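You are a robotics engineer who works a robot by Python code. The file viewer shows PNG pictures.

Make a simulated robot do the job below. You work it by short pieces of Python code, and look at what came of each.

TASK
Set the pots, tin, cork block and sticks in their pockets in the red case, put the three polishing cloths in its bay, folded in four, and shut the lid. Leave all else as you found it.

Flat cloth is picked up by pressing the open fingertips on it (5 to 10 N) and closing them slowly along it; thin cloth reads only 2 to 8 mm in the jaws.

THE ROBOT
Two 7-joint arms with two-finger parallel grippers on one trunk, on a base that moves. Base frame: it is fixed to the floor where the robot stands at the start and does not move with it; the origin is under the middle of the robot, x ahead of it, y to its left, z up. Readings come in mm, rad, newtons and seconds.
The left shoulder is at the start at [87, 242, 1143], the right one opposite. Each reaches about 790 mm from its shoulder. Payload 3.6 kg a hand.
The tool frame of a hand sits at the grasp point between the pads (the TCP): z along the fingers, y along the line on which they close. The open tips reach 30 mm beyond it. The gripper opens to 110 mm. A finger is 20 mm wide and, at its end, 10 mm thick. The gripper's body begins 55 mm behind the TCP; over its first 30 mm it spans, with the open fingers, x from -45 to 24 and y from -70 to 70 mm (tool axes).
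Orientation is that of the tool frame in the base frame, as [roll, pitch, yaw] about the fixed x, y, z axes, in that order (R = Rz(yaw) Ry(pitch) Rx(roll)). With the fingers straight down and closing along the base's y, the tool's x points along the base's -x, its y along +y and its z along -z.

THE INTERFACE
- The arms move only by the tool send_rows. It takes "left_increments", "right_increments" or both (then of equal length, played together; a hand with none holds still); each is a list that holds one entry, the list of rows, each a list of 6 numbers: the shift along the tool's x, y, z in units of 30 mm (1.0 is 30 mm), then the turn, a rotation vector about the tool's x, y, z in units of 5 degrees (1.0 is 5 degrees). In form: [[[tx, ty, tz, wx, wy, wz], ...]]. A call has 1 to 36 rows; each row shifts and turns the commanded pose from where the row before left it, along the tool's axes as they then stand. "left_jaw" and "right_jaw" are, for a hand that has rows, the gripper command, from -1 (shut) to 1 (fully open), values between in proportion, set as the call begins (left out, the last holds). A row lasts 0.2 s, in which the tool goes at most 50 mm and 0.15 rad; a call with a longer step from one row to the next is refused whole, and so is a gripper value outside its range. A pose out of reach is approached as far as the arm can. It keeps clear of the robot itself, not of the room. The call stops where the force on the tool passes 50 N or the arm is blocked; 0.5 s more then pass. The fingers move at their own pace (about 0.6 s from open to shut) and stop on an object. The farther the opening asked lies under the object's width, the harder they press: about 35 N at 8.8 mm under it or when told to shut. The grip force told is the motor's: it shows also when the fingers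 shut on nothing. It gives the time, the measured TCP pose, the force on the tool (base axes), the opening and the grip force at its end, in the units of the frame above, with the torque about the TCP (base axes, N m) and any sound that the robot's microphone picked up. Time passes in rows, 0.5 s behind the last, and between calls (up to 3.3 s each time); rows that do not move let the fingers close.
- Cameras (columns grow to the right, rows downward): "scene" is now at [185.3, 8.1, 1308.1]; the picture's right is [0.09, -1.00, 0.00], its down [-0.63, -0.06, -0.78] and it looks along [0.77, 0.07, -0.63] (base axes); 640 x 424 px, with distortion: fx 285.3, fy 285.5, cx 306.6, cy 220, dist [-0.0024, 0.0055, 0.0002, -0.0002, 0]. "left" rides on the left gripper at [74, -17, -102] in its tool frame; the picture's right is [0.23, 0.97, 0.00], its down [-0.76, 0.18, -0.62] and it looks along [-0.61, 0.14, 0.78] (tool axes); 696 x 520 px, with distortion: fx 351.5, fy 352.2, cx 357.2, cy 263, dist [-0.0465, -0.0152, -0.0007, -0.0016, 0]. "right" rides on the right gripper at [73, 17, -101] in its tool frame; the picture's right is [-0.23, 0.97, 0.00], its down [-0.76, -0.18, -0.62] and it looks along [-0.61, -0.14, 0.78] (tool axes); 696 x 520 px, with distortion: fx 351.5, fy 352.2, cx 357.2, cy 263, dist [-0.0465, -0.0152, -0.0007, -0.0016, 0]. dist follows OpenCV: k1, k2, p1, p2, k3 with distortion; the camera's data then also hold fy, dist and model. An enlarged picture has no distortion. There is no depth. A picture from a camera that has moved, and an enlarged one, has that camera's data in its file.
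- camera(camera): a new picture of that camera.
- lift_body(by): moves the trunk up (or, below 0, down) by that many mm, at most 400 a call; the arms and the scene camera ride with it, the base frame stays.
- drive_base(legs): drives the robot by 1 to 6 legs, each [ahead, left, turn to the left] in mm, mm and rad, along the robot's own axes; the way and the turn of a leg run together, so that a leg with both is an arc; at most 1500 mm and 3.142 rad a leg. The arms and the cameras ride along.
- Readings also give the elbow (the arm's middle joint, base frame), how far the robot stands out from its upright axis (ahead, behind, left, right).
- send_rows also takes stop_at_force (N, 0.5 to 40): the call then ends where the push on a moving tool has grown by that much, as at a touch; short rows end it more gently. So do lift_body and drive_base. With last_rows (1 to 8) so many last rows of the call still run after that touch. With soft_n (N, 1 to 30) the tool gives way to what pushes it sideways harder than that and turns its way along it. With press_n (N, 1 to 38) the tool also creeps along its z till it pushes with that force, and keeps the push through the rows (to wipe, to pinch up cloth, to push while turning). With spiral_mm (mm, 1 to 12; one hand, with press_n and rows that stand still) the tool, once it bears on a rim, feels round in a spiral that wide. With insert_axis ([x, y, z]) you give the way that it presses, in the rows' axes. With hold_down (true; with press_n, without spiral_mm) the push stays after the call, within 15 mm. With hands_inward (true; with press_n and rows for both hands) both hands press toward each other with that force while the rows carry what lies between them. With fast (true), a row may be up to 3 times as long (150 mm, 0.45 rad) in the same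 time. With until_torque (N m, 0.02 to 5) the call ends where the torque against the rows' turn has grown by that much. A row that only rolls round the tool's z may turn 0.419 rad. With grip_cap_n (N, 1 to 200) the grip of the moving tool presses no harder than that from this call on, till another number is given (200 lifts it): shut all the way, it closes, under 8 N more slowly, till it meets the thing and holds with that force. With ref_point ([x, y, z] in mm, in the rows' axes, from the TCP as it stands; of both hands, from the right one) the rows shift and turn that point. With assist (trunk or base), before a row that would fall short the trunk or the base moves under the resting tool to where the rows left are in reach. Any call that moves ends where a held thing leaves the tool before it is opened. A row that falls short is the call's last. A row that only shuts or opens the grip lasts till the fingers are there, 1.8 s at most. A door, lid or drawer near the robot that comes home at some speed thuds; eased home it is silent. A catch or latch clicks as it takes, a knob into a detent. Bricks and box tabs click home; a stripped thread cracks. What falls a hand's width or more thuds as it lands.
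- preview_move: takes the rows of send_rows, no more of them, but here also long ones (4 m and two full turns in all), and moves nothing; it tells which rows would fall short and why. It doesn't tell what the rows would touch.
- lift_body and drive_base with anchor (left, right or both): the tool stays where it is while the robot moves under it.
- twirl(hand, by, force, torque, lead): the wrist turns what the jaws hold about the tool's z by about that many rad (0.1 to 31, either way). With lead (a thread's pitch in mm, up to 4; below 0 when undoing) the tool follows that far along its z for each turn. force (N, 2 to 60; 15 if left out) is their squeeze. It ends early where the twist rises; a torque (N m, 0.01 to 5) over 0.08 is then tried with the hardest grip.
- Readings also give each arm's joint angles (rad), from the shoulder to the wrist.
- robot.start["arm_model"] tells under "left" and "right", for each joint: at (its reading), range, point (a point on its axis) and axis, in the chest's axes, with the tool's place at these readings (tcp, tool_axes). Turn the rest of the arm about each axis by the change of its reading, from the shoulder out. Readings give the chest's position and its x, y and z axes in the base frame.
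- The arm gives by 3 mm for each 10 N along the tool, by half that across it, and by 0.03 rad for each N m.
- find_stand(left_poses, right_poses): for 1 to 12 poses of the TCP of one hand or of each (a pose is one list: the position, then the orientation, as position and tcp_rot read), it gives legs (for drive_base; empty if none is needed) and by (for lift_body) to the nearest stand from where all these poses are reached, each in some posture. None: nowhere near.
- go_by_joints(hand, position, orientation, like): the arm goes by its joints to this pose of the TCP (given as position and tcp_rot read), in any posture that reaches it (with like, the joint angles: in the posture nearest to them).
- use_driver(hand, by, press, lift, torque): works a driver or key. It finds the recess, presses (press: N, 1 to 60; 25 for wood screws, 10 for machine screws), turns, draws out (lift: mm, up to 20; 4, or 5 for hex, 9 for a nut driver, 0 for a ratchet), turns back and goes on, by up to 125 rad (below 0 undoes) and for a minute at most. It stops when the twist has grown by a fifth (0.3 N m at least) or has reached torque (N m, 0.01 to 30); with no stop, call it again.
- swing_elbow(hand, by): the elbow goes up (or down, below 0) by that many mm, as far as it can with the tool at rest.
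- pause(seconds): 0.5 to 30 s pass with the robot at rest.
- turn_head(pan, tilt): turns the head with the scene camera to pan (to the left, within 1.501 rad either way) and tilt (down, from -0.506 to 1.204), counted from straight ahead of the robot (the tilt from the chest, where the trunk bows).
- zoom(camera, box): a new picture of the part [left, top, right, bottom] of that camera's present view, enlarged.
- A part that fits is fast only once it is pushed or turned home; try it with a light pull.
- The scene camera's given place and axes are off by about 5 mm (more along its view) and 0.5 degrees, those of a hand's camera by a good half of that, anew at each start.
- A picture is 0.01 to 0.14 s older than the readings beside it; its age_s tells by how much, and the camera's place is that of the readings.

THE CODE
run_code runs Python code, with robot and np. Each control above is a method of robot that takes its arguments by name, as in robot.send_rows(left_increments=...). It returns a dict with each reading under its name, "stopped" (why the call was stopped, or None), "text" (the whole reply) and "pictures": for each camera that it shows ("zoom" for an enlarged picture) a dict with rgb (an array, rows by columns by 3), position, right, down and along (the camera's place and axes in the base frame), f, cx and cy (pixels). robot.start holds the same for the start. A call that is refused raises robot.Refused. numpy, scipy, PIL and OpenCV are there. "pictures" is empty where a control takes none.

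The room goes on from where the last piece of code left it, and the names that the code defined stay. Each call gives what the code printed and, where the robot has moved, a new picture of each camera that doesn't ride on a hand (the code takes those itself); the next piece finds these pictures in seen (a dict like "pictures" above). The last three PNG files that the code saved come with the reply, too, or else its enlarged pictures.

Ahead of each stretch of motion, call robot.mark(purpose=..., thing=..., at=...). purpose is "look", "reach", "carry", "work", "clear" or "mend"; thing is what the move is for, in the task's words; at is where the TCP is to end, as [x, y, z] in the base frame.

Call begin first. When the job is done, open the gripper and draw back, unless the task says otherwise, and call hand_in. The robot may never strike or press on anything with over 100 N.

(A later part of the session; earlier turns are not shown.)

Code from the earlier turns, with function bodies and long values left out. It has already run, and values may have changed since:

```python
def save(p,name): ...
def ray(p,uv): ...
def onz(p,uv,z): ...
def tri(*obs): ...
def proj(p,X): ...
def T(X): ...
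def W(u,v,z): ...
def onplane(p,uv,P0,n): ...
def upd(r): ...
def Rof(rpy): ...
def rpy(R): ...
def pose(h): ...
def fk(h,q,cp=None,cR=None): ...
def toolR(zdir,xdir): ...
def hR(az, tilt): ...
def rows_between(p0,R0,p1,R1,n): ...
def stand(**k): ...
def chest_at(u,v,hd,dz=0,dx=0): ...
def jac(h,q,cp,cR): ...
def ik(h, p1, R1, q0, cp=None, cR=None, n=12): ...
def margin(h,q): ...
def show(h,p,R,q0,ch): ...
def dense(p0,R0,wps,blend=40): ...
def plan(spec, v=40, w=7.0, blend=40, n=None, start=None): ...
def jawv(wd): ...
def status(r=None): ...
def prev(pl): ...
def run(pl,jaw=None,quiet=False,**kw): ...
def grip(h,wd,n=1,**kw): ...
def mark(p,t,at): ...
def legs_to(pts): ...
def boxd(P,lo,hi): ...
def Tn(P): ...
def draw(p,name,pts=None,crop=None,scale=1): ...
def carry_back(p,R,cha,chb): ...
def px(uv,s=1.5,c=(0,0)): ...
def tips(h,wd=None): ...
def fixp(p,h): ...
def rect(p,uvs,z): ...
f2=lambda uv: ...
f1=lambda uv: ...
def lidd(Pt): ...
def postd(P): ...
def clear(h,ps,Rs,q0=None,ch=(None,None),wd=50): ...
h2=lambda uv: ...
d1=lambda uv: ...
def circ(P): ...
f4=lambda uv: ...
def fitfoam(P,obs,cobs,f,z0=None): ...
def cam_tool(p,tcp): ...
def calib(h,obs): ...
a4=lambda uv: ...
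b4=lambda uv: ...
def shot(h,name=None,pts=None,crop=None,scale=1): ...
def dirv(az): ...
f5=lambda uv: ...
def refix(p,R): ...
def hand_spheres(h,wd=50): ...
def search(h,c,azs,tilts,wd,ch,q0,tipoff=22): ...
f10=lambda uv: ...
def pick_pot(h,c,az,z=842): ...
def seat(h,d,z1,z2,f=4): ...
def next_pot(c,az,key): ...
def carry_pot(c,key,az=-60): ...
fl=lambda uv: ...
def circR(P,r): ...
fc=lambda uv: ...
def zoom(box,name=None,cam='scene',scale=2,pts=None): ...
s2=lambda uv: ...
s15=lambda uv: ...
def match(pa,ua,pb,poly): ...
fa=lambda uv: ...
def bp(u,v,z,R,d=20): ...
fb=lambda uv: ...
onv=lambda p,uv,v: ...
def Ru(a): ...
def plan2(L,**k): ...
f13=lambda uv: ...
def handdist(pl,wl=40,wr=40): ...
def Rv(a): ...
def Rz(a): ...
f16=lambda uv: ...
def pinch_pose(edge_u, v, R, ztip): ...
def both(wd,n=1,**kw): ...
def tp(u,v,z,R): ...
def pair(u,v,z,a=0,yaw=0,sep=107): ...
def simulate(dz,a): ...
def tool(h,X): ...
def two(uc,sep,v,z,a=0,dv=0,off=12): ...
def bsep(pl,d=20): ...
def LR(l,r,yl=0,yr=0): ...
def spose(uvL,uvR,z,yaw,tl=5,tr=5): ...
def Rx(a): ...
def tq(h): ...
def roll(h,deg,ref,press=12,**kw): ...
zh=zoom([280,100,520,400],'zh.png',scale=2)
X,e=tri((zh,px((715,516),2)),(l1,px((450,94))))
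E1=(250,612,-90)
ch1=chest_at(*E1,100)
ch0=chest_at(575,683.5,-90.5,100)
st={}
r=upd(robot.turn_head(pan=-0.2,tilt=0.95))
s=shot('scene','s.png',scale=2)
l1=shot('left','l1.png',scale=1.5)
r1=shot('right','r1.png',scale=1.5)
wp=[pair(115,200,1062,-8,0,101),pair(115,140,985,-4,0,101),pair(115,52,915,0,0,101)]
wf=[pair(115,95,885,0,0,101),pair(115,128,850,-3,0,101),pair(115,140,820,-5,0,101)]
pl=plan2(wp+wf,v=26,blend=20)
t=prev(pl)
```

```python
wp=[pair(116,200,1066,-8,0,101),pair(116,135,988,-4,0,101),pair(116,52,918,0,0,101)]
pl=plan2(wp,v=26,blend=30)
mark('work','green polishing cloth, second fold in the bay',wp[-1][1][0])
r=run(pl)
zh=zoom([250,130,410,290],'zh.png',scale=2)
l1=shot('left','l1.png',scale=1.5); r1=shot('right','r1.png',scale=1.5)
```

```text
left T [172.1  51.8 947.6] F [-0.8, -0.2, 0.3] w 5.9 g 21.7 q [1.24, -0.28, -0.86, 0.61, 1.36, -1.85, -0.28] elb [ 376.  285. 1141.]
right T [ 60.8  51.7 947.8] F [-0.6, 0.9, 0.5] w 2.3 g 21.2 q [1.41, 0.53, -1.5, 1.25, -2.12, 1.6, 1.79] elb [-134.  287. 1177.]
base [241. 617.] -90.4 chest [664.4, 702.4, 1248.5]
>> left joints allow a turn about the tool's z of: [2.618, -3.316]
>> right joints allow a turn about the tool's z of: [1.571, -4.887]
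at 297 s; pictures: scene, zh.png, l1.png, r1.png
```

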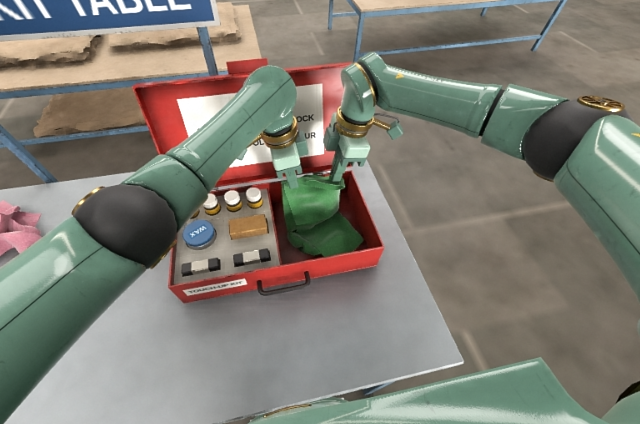

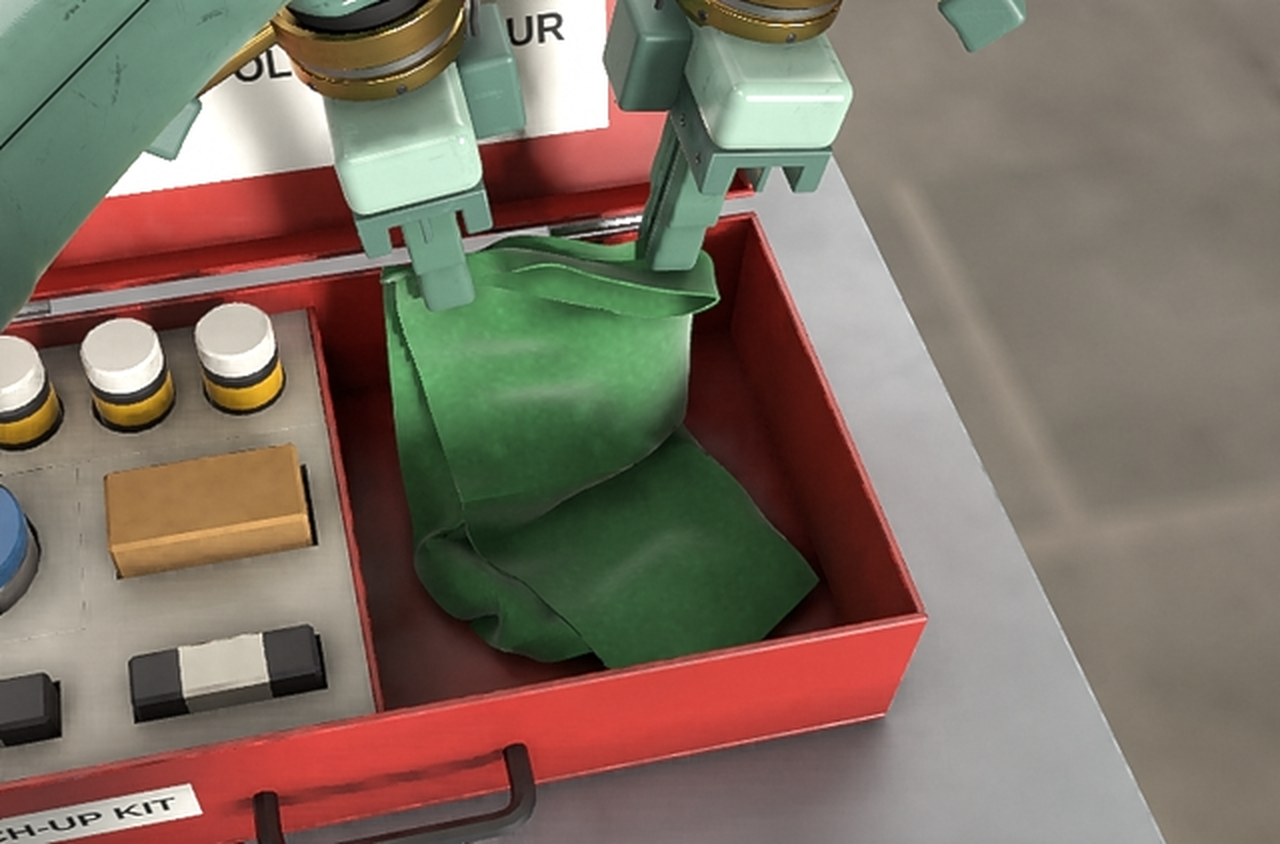

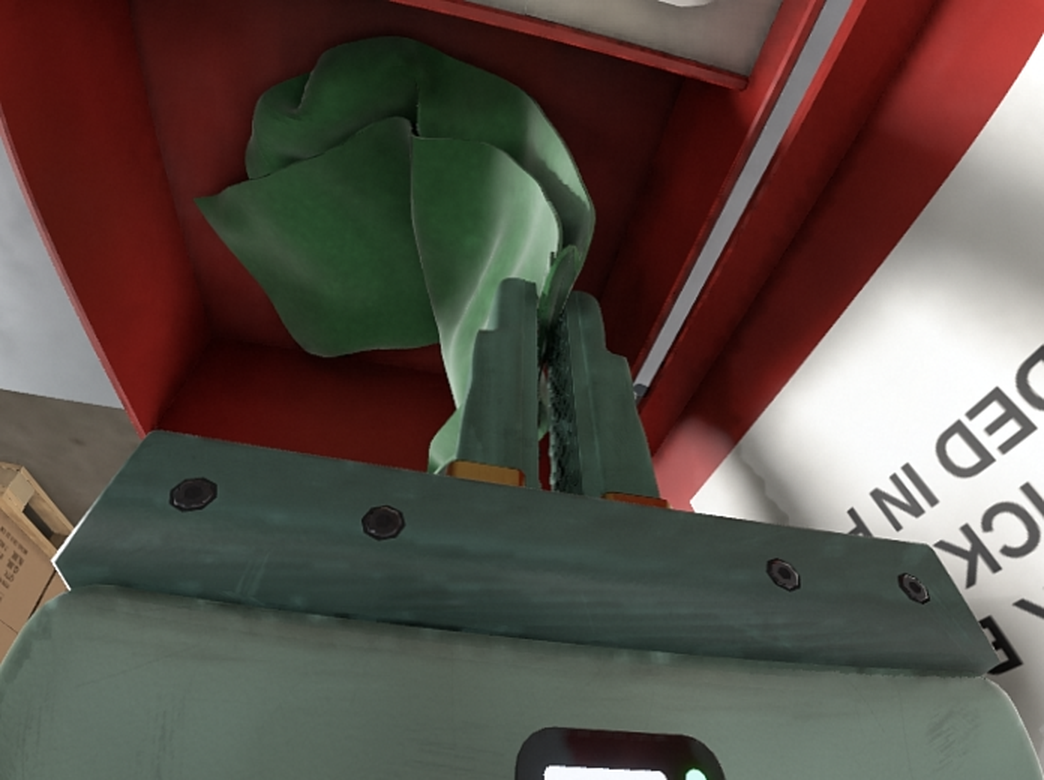

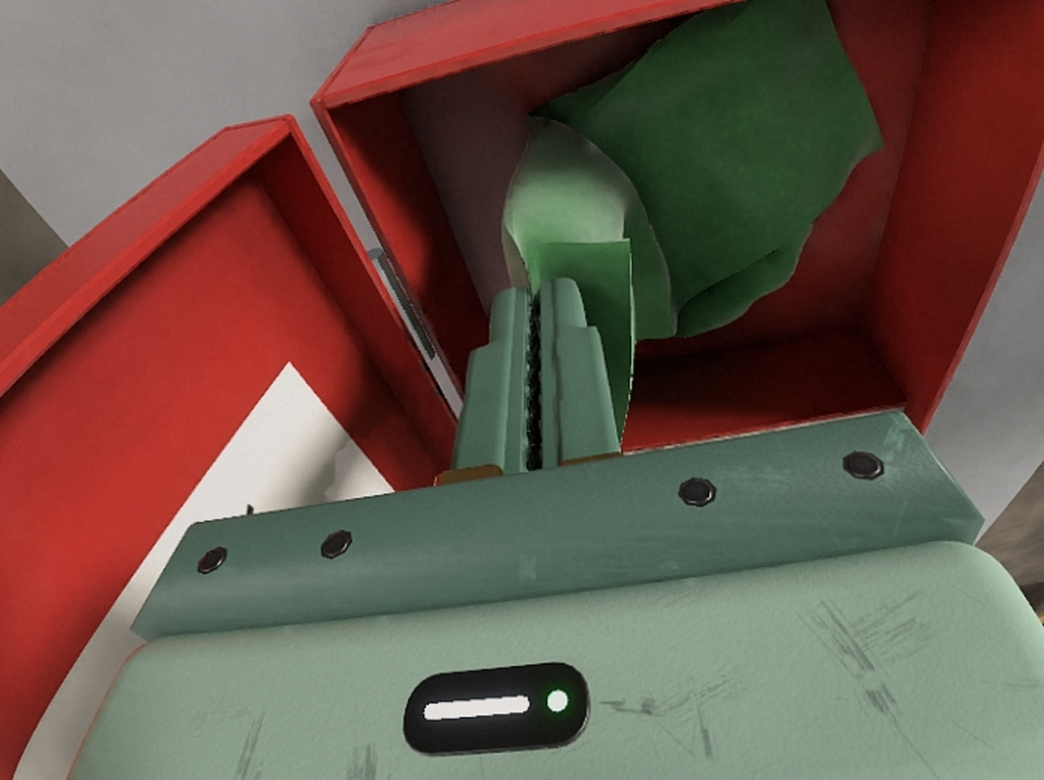

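```python
print([T(onz(l1,px(a),803)).round().tolist() for a in [(195,198),(320,355),(248,165),(380,38)]],T(onz(zh,px((818,580),2),803)).round())
P_=lambda v,z,a,u=116: pair(u,v,z,a,0,101)
up=[P_(110,1050,-5),P_(190,1140,-14),P_(262,1140,-22),P_(272,1060,-18)]
inn=[P_(200,1050,-8),P_(130,1022,0),P_(85,975,5),P_(58,920,5),P_(52,890,5)]
pl=plan2(up+inn,v=34,blend=30)
t=prev(pl); print(len(pl['left']['rows']),t[:400],handdist(pl,5,5))
for h in('left','right'): print(clear(h,pl[h]['p'],pl[h]['R'],wd=5).round(2))
```

```text
[[107.0, 211.0, 803.0], [14.0, 158.0, 803.0], [130.0, 183.0, 803.0], [195.0, 124.0, 803.0]] [ 19. 159. 803.]
22 left hand would fall short: row 21, 22 (row 21: joint 2 at its end (1 is at the shoulder); short by 5.0 mm and 0.0 rad; the last pose is in reach with the trunk moved by -150.0 mm; with assist the robot looks for a place from which the rows are in reach)
right hand would fall short: row 11, 12 (row 11: joint 4 at its end (1 is at the shoulder); short by 10.0 mm and 0.0 rad; another posture of the  39
left lid/hand 12 lid/arm 60 case 8 table 92 post 182 | J2 margin -0.04 err 9
[ 1.23 -0.33 -0.75  0.46  1.27 -1.82 -0.38]
right lid/hand 12 lid/arm 51 case 8 table 92 post 265 | J4 margin -0.05 err 0
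[ 1.39  0.45 -1.53  1.06 -2.06  1.63  1.67]
at 297 s; pictures: scene
```

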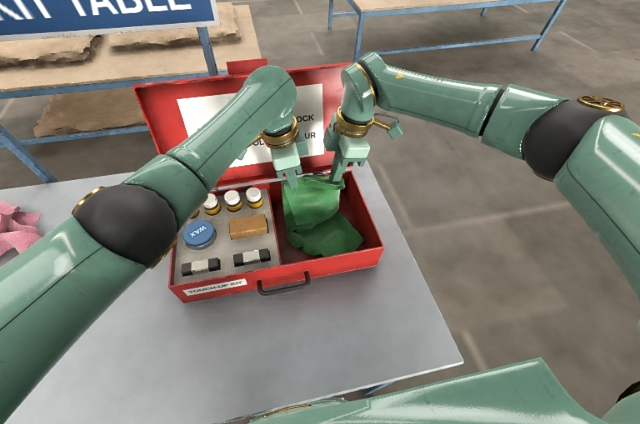

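```python
for vf,af in [(258,-8),(262,-2),(266,4)]:
    up=[P_(110,1050,-3),P_(185,1135,-8),P_(vf-5,1135,af-3),P_(vf,1058,af)]
    inn=[P_(195,1050,-2),P_(130,1022,0),P_(85,975,0),P_(60,920,0),P_(54,892,0)]
    pl=plan2(up+inn,v=34,blend=30)
    t=prev(pl); print(vf,af,len(pl['left']['rows']),t[:400],handdist(pl,5,5))
    for h in('left','right'): print(clear(h,pl[h]['p'],pl[h]['R'],wd=5).round(2))
```

```text
258 -8 21 every row is in reach 39
left lid/hand 23 lid/arm 72 case 11 table 95 post 198 | J2 margin 0.09 err 0
[ 1.21 -0.31 -0.85  0.53  1.29 -1.76 -0.36]
right lid/hand 23 lid/arm 72 case 11 table 95 post 278 | J4 margin 0.14 err 0
[ 1.37  0.52 -1.5   1.21 -2.12  1.55  1.79]
262 -2 21 every row is in reach 39
left lid/hand 23 lid/arm 72 case 11 table 95 post 198 | J2 margin 0.09 err 0
[ 1.21 -0.31 -0.85  0.53  1.29 -1.76 -0.36]
right lid/hand 23 lid/arm 72 case 11 table 95 post 278 | J4 margin 0.21 err 0
[ 1.37  0.52 -1.5   1.21 -2.12  1.55  1.79]
266 4 21 every row is in reach 39
left lid/hand 23 lid/arm 72 case 11 table 95 post 198 | J2 margin 0.09 err 0
[ 1.21 -0.31 -0.84  0.53  1.29 -1.76 -0.36]
right lid/hand 23 lid/arm 72 case 11 table 95 post 278 | J4 margin 0.28 err 0
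[ 1.37  0.52 -1.5   1.21 -2.12  1.55  1.79]
at 297 s; pictures: scene
```

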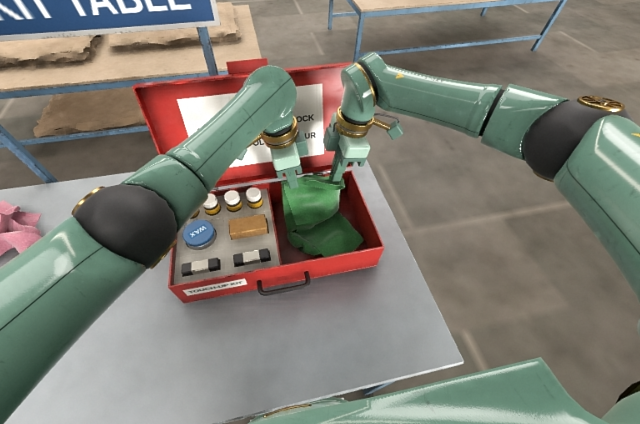

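```python
for vf,af in [(292,10),(286,10),(280,8)]:
    up=[P_(110,1050,0),P_(195,1140,0),P_(vf-4,1140,af-2),P_(vf,1060,af)]
    pl=plan2(up,v=34,blend=35)
    t=prev(pl); print(vf,af,len(pl['left']['rows']),t[:300],handdist(pl,5,5))
    if t.startswith('every'): break
for h in('left','right'): print(clear(h,pl[h]['p'],pl[h]['R'],wd=5).round(2))
if t.startswith('every'):
    mark('mend','green polishing cloth, second fold in the bay',up[-1][1][0])
    r=run(pl)
    zh=zoom([230,150,450,370],'zh.png',scale=2)
    l1=shot('left','l1.png',scale=1.5); r1=shot('right','r1.png',scale=1.5)
```

```text
292 10 14 every row is in reach 39
left lid/hand 29 lid/arm 78 case 37 table 121 post 198 | J2 margin 0.12 err 0
[ 1.33  0.03 -1.15  1.81  2.35 -2.35  1.04]
right lid/hand 29 lid/arm 78 case 37 table 121 post 278 | J4 margin 0.25 err 0
[ 1.58  0.95 -1.37  2.26 -1.96  1.95  2.27]
left T [ 170.5  287.5 1090. ] F [-0.3, 0.1, 0.3] w 5.9 g 21.1 q [1.35, 0.03, -1.17, 1.82, 2.33, -2.31, 1.02] elb [ 466.  259. 1159.]
right T [  61.3  286.8 1090.2] F [-0.4, 1.1, 0.8] w 2.3 g 21.6 q [1.57, 0.94, -1.36, 2.26, -1.96, 1.96, 2.28] elb [-236.  357. 1234.]
base [241. 617.] -90.4 chest [664.2, 702.7, 1249.5]
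>> left joints allow a turn about the tool's z of: [4.363, -3.142]
>> right joints allow a turn about the tool's z of: [1.222, -5.236]
at 301 s; pictures: scene, zh.png, l1.png, r1.png
```

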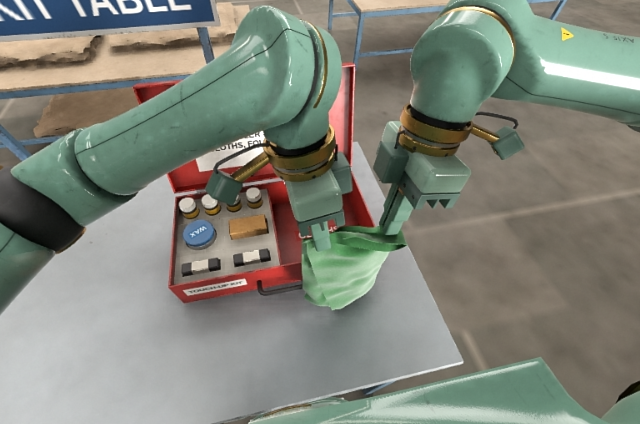

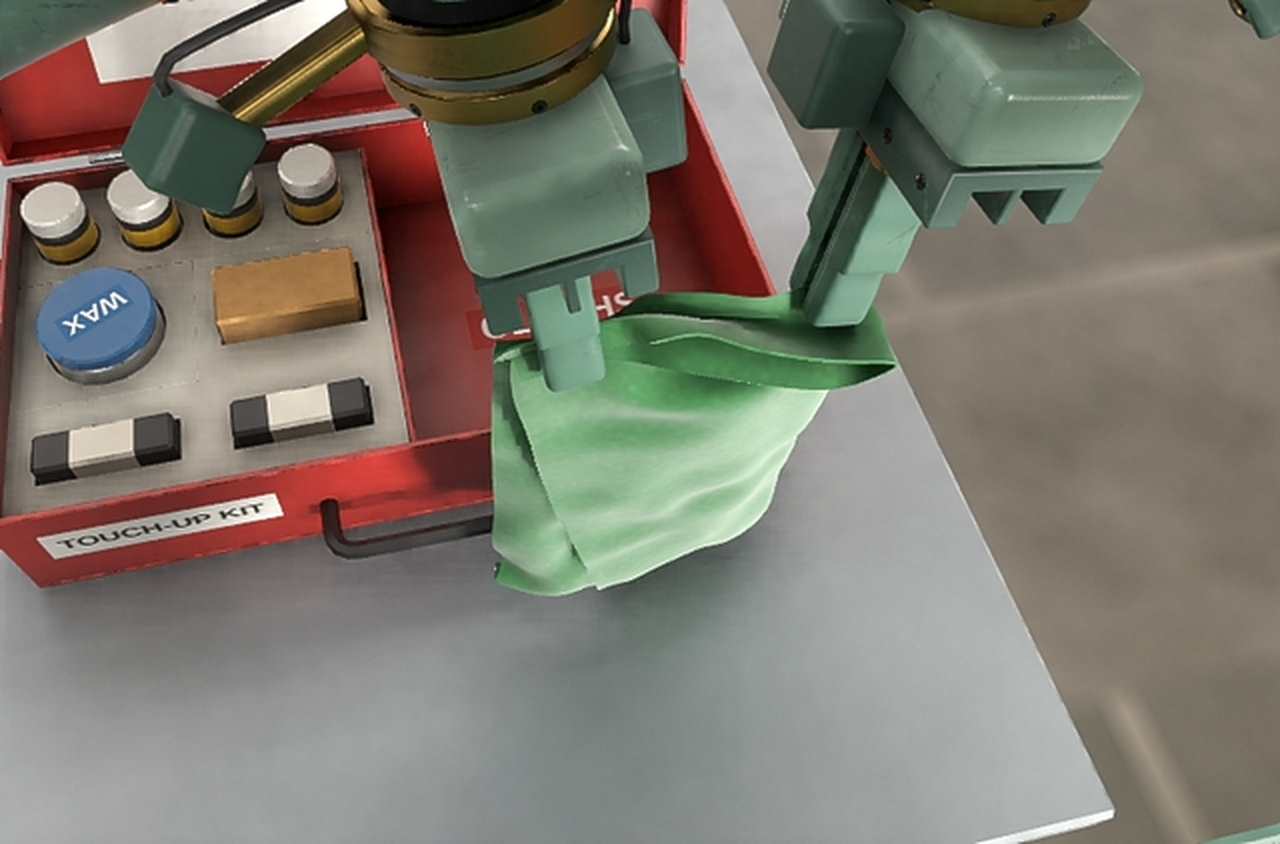

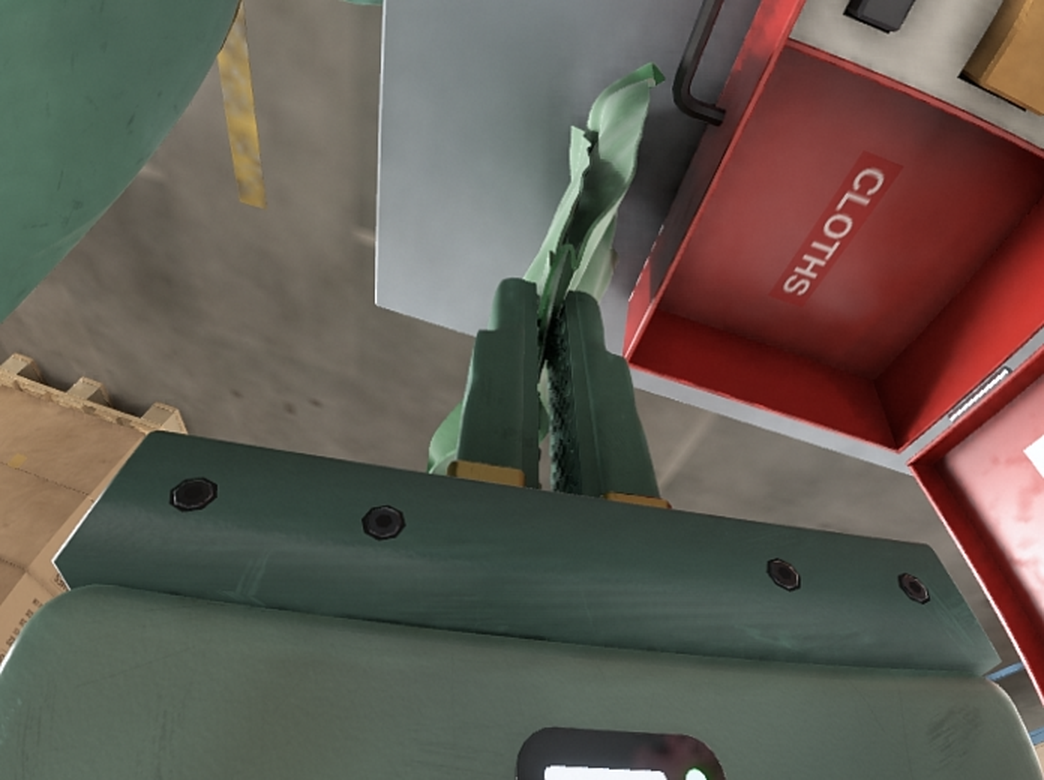

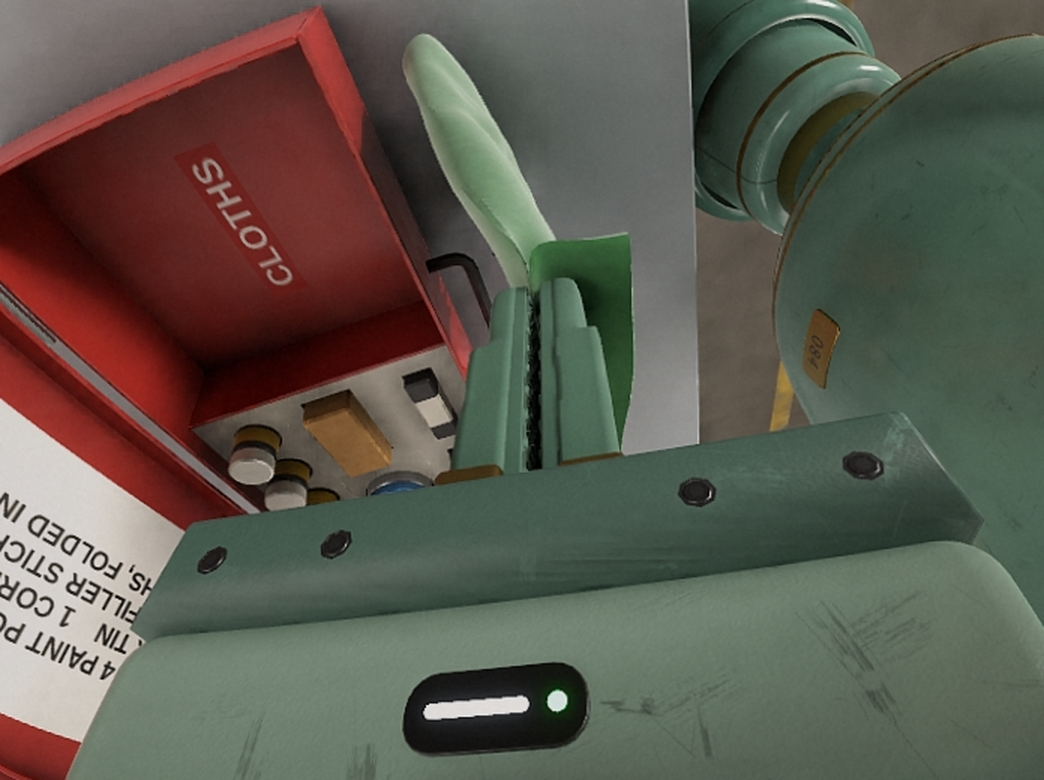

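```python
inn=[P_(200,1052,2,113),P_(130,1022,0,113),P_(85,975,0,113),P_(60,925,0,113),P_(54,900,0,113)]
pl=plan2(inn,v=26,blend=30)
t=prev(pl); print(len(pl['left']['rows']),t[:300])
if t.startswith('every'):
    mark('work','green polishing cloth, second fold in the bay',inn[-1][1][0])
    r=run(pl)
    zh=zoom([250,130,410,290],'zh.png',scale=2)
    l1=shot('left','l1.png',scale=1.5); r1=shot('right','r1.png',scale=1.5)
```

```text
13 every row is in reach
left T [168.2  54.7 928. ] F [-1.0, 0.2, 0.3] w 5.9 g 21.0 q [1.24, -0.31, -0.89, 0.52, 1.35, -1.76, -0.34] elb [ 366.  288. 1143.]
right T [ 58.1  54.4 928.4] F [-0.6, 0.7, 1.0] w 2.3 g 21.4 q [1.38, 0.52, -1.51, 1.22, -2.11, 1.57, 1.78] elb [-131.  289. 1169.]
base [241. 617.] -90.4 chest [664.4, 702.6, 1249.4]
>> left joints allow a turn about the tool's z of: [2.618, -3.316]
>> right joints allow a turn about the tool's z of: [1.571, -4.887]
at 306 s; pictures: scene, zh.png, l1.png, r1.png
```

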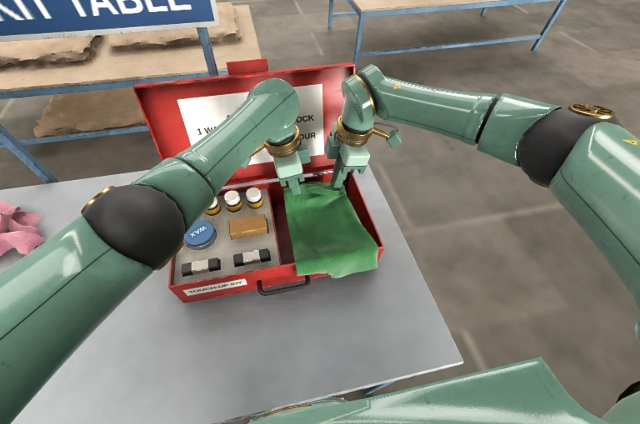

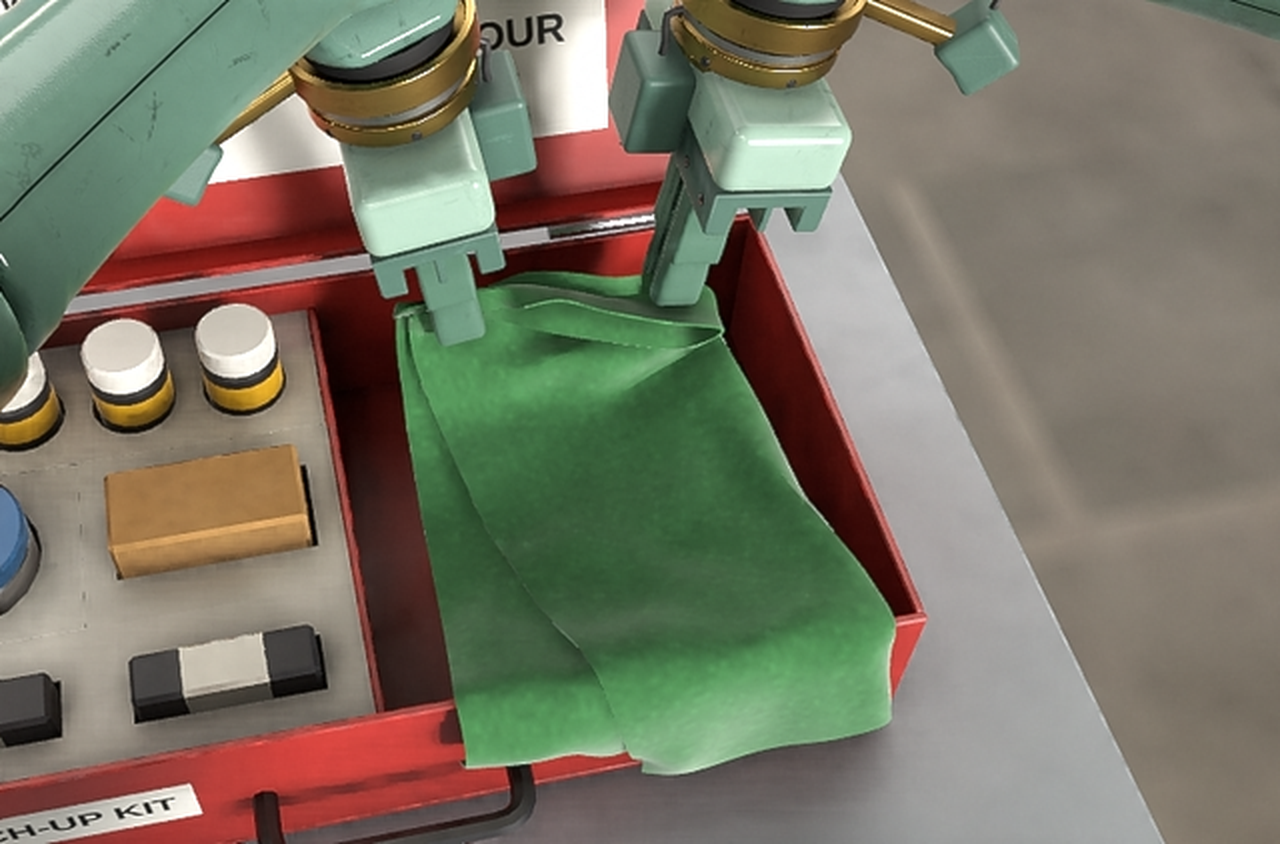

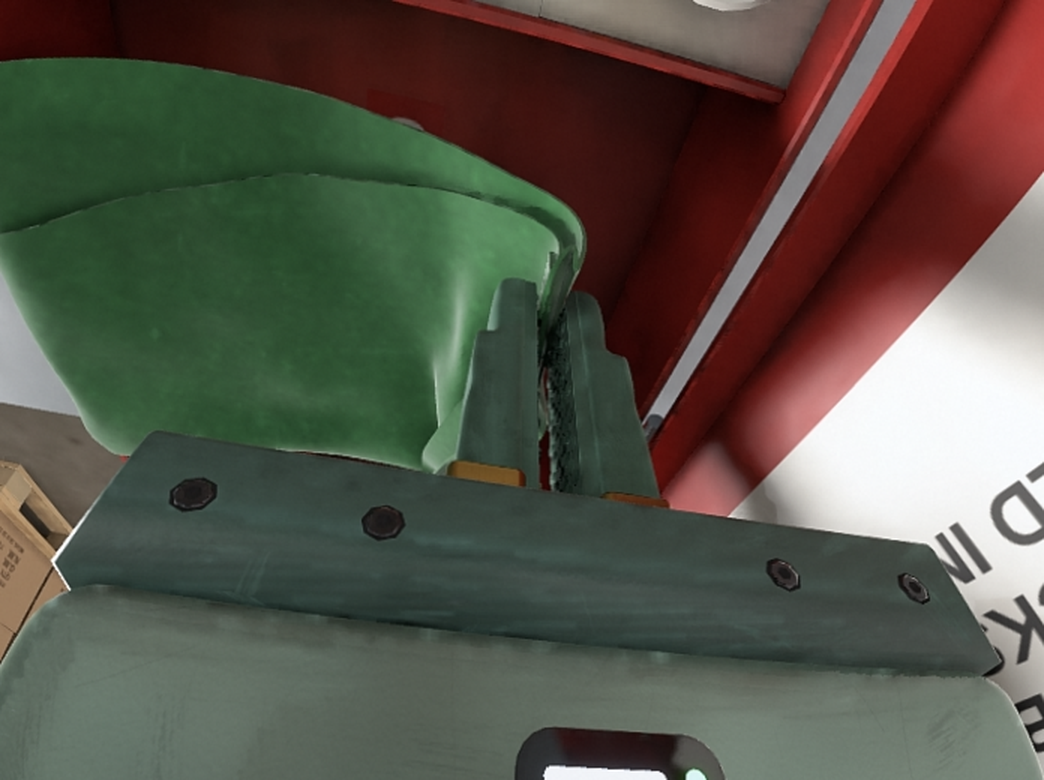

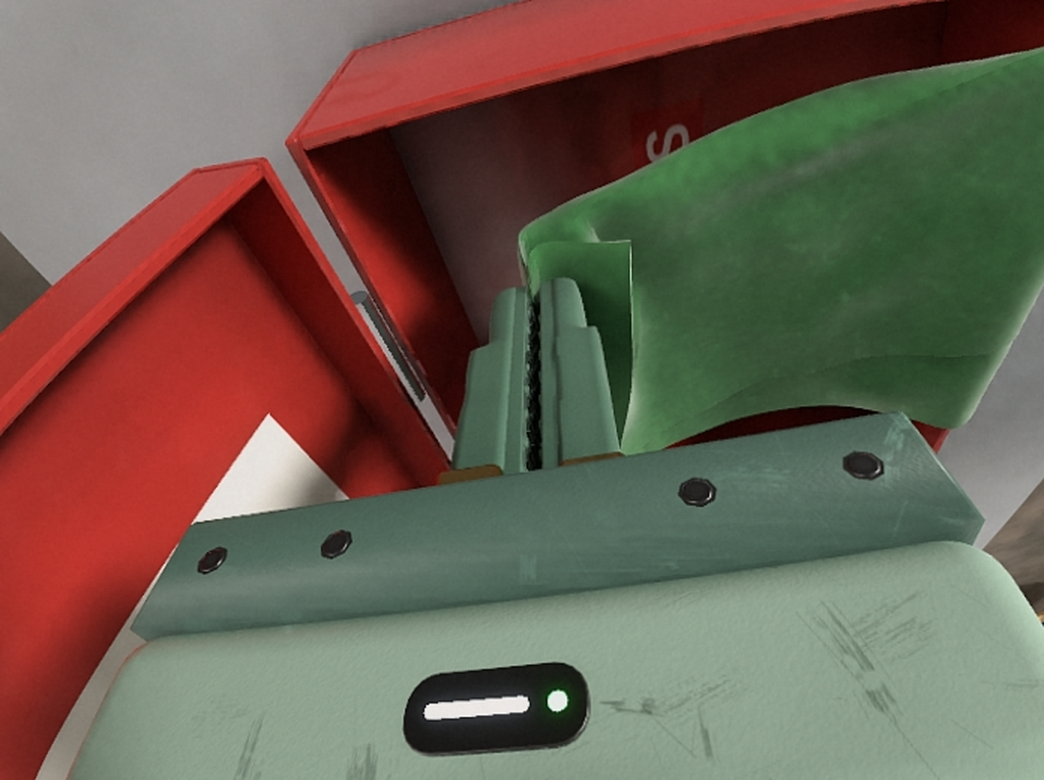

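```python
print('rim ends',[T(onz(zh,px(a,2),881)).round().tolist() for a in [(457,690),(605,685),(893,620)]])
inn=[P_(20,885,-17,120)]
pl=plan2(inn,v=14,w=5)
t=prev(pl); print(len(pl['left']['rows']),t[:300])
for h in('left','right'): print(clear(h,pl[h]['p'],pl[h]['R'],wd=5).round(2))
if t.startswith('every'):
    r=run(pl)
    zh=zoom([250,130,410,290],'zh.png',scale=2)
    l1=shot('left','l1.png',scale=1.5); r1=shot('right','r1.png',scale=1.5)
```

```text
rim ends [[195.0, 221.0, 881.0], [140.0, 230.0, 881.0], [23.0, 225.0, 881.0]]
5 every row is in reach
left lid/hand 17 lid/arm 73 case 2 table 86 post 201 | J2 margin 0.09 err 0
[ 1.12 -0.17 -1.02  0.83  1.09 -1.54 -0.29]
right lid/hand 17 lid/arm 73 case 2 table 86 post 281 | J5 margin 0.54 err 0
[ 1.29  0.57 -1.47  1.36 -2.32  1.28  2.01]
left T [175.   28.5 913.9] F [-0.7, -0.1, 0.6] w 5.9 g 20.2 q [1.12, -0.17, -1.02, 0.84, 1.09, -1.54, -0.3] elb [ 406.  293. 1102.]
right T [ 64.8  28.3 914.1] F [-0.8, 0.6, 0.3] w 2.3 g 21.5 q [1.3, 0.57, -1.47, 1.36, -2.33, 1.28, 2.02] elb [-145.  303. 1149.]
base [241. 617.] -90.4 chest [664.3, 702.5, 1249.4]
>> left joints allow a turn about the tool's z of: [2.793, -3.491]
>> right joints allow a turn about the tool's z of: [1.222, -5.236]
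at 308 s; pictures: scene, zh.png, l1.png, r1.png
```

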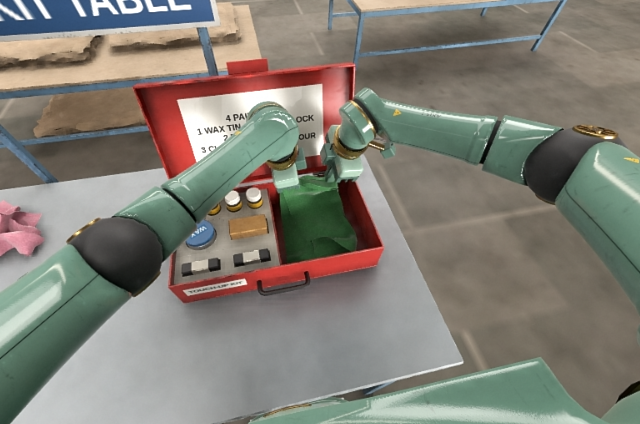

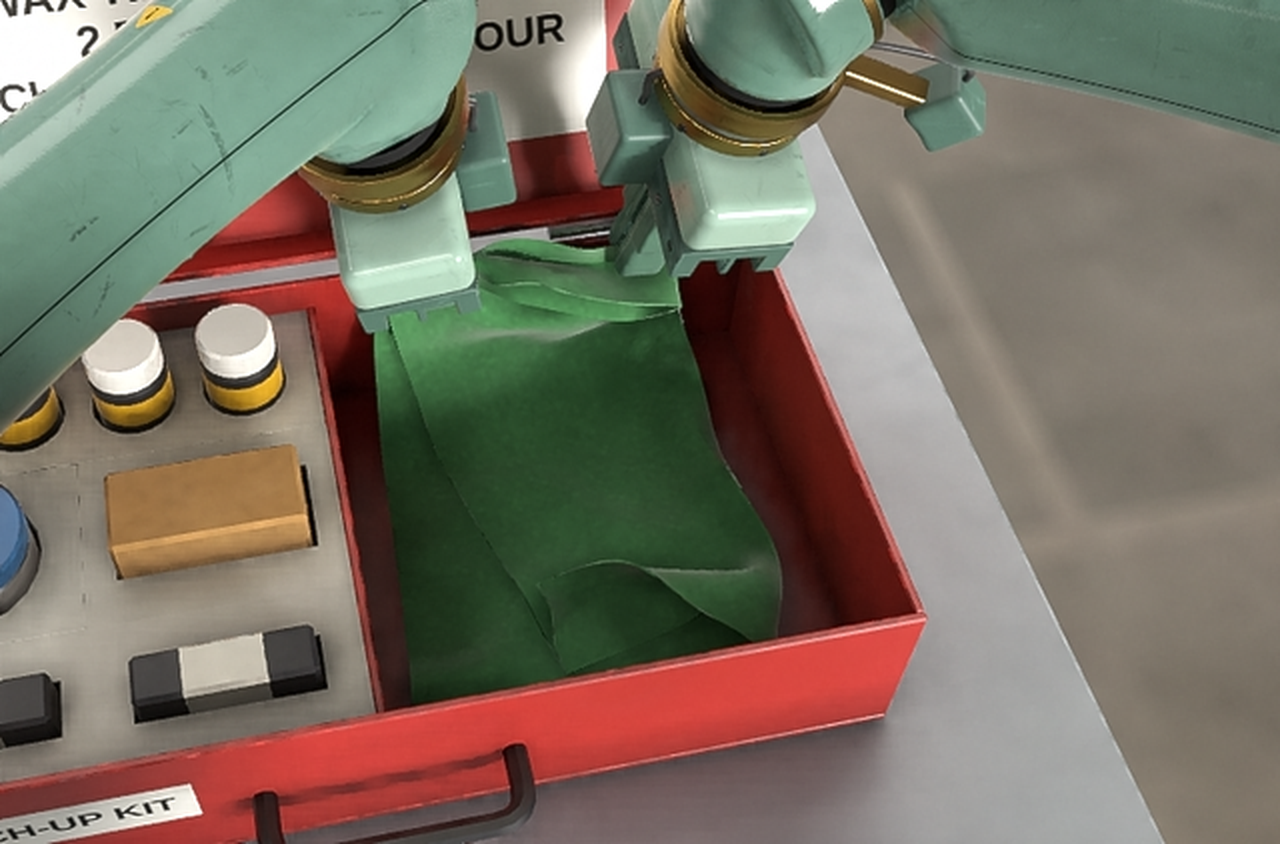

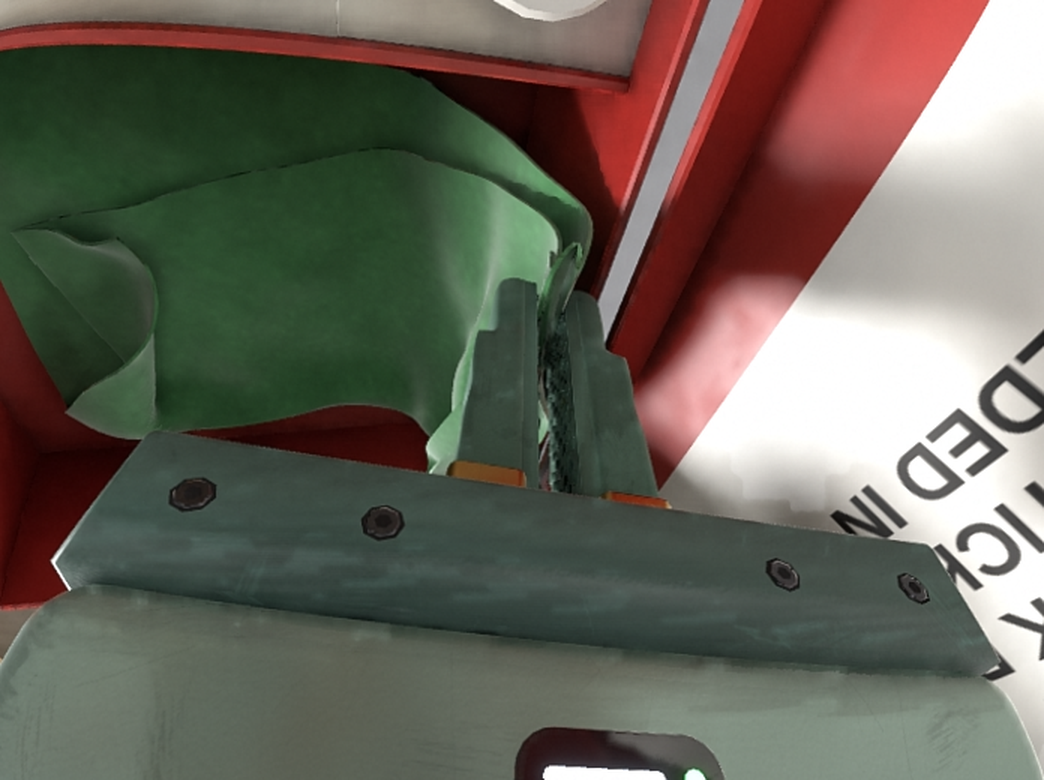

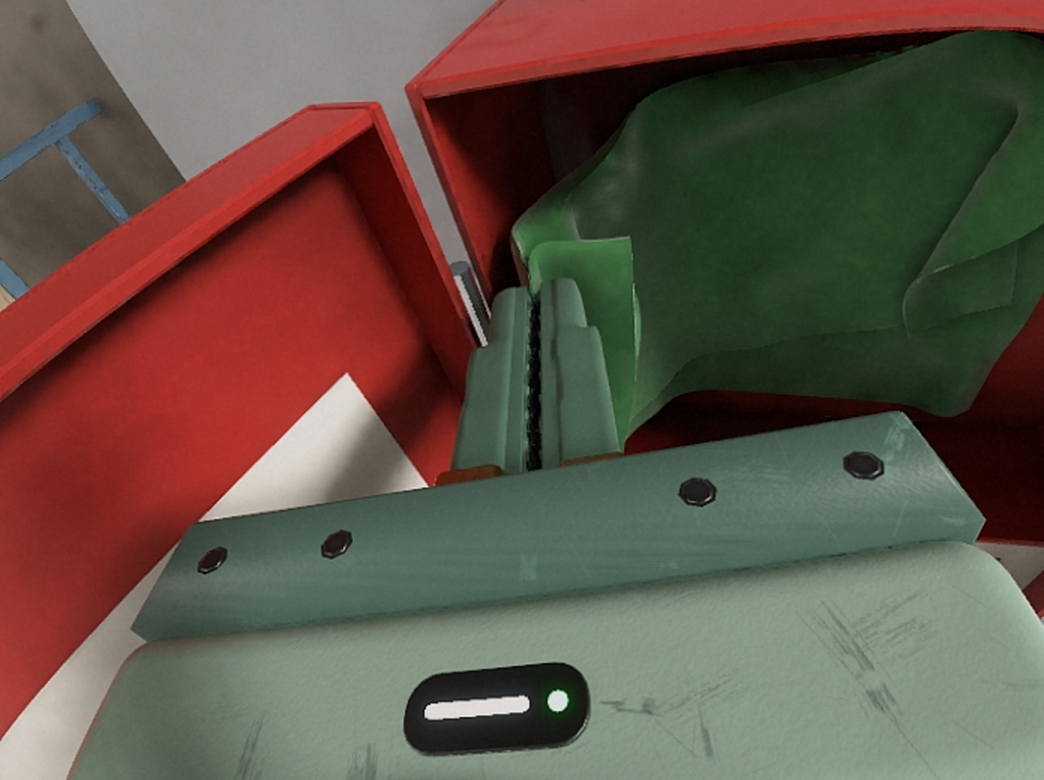

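```python
f=lambda p,pts,z,s_: [T(onz(p,px(a,s_),z))[:2].round().astype(int).tolist() for a in pts]
print('outer edge',f(zh,[(383,440),(395,540),(405,620),(412,698)],801,2))
print('inner edge',f(zh,[(440,450),(470,500),(505,552),(540,610),(565,672)],803,2))
print('crease',f(zh,[(715,440),(745,495),(778,555),(778,635)],806,2))
print('flap',f(zh,[(545,580),(610,562),(700,615)],812,2))
print('left cam: outer end',f(l1,[(0,290),(66,408)],803,1.5),'inner fold',f(l1,[(12,232),(125,362)],805,1.5))
print('right cam: outer corner',f(r1,[(958,415),(1030,300)],802,1.5),'flap',f(r1,[(908,328),(1012,305)],812,1.5))
zz=zoom([285,210,375,275],'zz.png',scale=2)
```

```text
outer edge [[201, 37], [204, 96], [207, 139], [210, 179]]
inner edge [[175, 50], [166, 82], [156, 114], [146, 148], [142, 181]]
crease [[43, 74], [38, 108], [33, 143], [46, 184]]
flap [[142, 138], [111, 135], [79, 170]]
left cam: outer end [[116, 195], [48, 197]] inner fold [[142, 180], [78, 163]]
right cam: outer corner [[205, 185], [132, 189]] flap [[140, 144], [127, 178]]
at 308 s; pictures: zz.png
```

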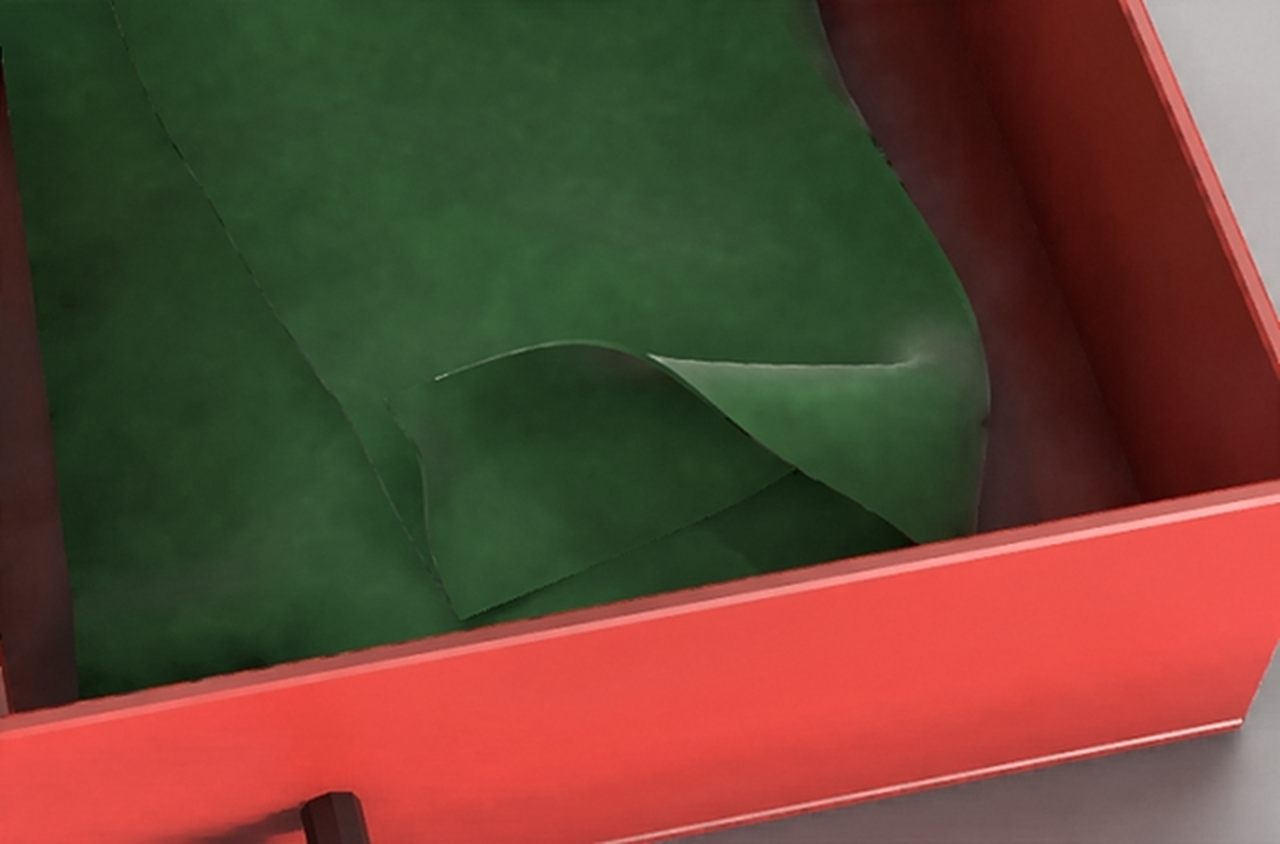

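```python
status()
up=[P_(95,1030,-4,120),P_(205,1150,4,125)]
pl=plan2(up,v=36,blend=40)
t=prev(pl); print(len(pl['left']['rows']),t[:300])
for h in('left','right'): print(clear(h,pl[h]['p'],pl[h]['R'],wd=5).round(2))
if t.startswith('every'):
    mark('mend','green polishing cloth',up[-1][1][0])
    r=run(pl,quiet=True)
    mark('mend','green polishing cloth',W(405,272,1180))
    r=upd(robot.drive_base(legs=legs_to([(590,684,-90)]))); status(r)
    r=upd(robot.turn_head(pan=0.3,tilt=0.85))
    wp=[pair(640,250,1130,6,45,101),pair(830,232,1075,6,88,101),pair(745,232,965,2,88,101),pair(660,232,880,0,88,101),pair(592,232,814,0,88,101)]
    pl=plan2(wp,v=34,w=7,blend=30)
    t=prev(pl); print(len(pl['left']['rows']),t[:400],handdist(pl,5,5),bsep(pl,30))
    for h in('left','right'): print(clear(h,pl[h]['p'],pl[h]['R'],wd=5).round(2))
```

```text
left T [175.   28.5 913.9] F [-0.7, -0.1, 0.6] w 5.9 g 20.2 q [1.12, -0.17, -1.02, 0.84, 1.09, -1.54, -0.3] elb [ 406.  293. 1102.]
right T [ 64.8  28.3 914.1] F [-0.8, 0.6, 0.3] w 2.3 g 21.5 q [1.3, 0.57, -1.47, 1.36, -2.33, 1.28, 2.02] elb [-145.  303. 1149.]
base [241. 617.] -90.4 chest [664.3, 702.5, 1249.4]
10 every row is in reach
left lid/hand 17 lid/arm 95 case 2 table 86 post 206 | J2 margin 0.23 err 0
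[ 1.59  0.02 -1.09  1.52  2.49 -2.44  0.87]
right lid/hand 17 lid/arm 95 case 3 table 87 post 284 | J5 margin 0.54 err 0
[ 1.83  0.79 -1.38  1.92 -1.94  2.1   2.04]
left T [ 536.9  269.6 1179.8] F [-0.2, 0.3, -0.1] w 5.6 g 19.9 q [1.62, 0.03, -1.12, 1.52, 2.48, -2.38, 0.83] elb [ 821.  314. 1245.]
right T [ 428.1  270.1 1179.5] F [-0.1, 0.8, 0.6] w 2.3 g 21.5 q [1.82, 0.79, -1.36, 1.92, -1.96, 2.11, 2.05] elb [ 153.  392. 1288.]
base [596. 686.] -90.3 chest [1009.3, 814.4, 1249.1]
25 right hand would fall short: row 11, 12, 13, 14 (row 11: joint 2 at its end (1 is at the shoulder); short by 21.0 mm and 0.07 rad; another posture of the arm reaches the last pose; with assist the robot looks for a place from which the rows are in reach) 27 [ 99.  97.  93.  91.  90.  91.  94.  97.  96.  95.  95.  95.  96.  98.
 100. 101. 101. 101. 101. 101. 101. 101. 101. 101. 101. 101.]
left lid/hand 294 lid/arm 331 case 107 table 17 post 395 | J4 margin 0.26 err 0
[ 1.03  0.22 -1.53  1.65  1.35 -1.81  1.99]
right lid/hand 134 lid/arm 188 case 87 table 17 post 255 | J4 margin -1.31 err 229
[ 1.64 -0.33 -2.82  0.79 -0.64  1.09  0.31]
at 315 s; pictures: scene
```

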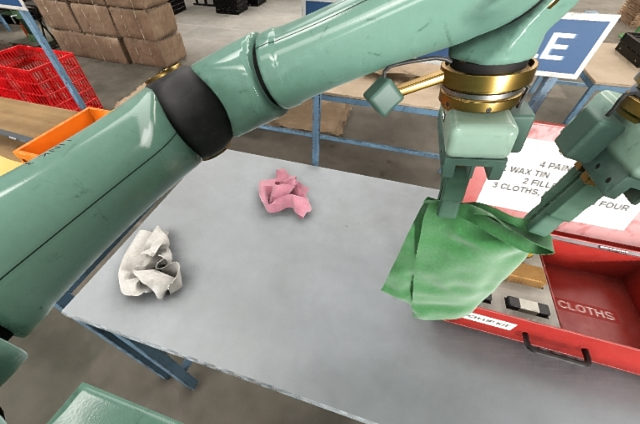

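```python
for u0,v0,yw,a0 in [(800,250,85,-8),(790,255,80,-8),(790,240,75,0),(780,260,85,-4),(770,260,85,-8),(800,260,80,-15)]:
    d=dirv(yw+90)
    def Q_(s,z,a,yw=yw): 
        c=T(W(u0,v0,0)+d*s); return pair(c[0],c[1],z,a,yw,101)
    wp=[pair(630,270,1120,0,40,103),Q_(0,1062,a0),Q_(85,960,a0/2),Q_(160,878,0),Q_(228,814,0)]
    pl=plan2(wp,v=34,w=7,blend=30)
    t=prev(pl); print((u0,v0,yw,a0),len(pl['left']['rows']),t[:200],handdist(pl,5,5))
```

```text
(800, 250, 85, -8) 23 right hand would fall short: row 12, 13 (row 12: joint 2 at its end (1 is at the shoulder); short by 4.0 mm and 0.017 rad; another posture of the arm reaches the last pose; with assist the robot looks 31
(790, 255, 80, -8) 23 every row is in reach 32
(790, 240, 75, 0) 23 right hand would fall short: row 12 (row 12: joint 2 at its end (1 is at the shoulder); short by 20.0 mm and 0.052 rad; another posture of the arm reaches the last pose; with assist the robot looks fo 30
(780, 260, 85, -4) 23 right hand would fall short: row 13 (row 13: joint 2 at its end (1 is at the shoulder); short by 11.0 mm and 0.052 rad; another posture of the arm reaches the last pose; with assist the robot looks fo 31
(770, 260, 85, -8) 23 every row is in reach 31
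(800, 260, 80, -15) 23 every row is in reach 32
at 315 s; pictures: scene
```

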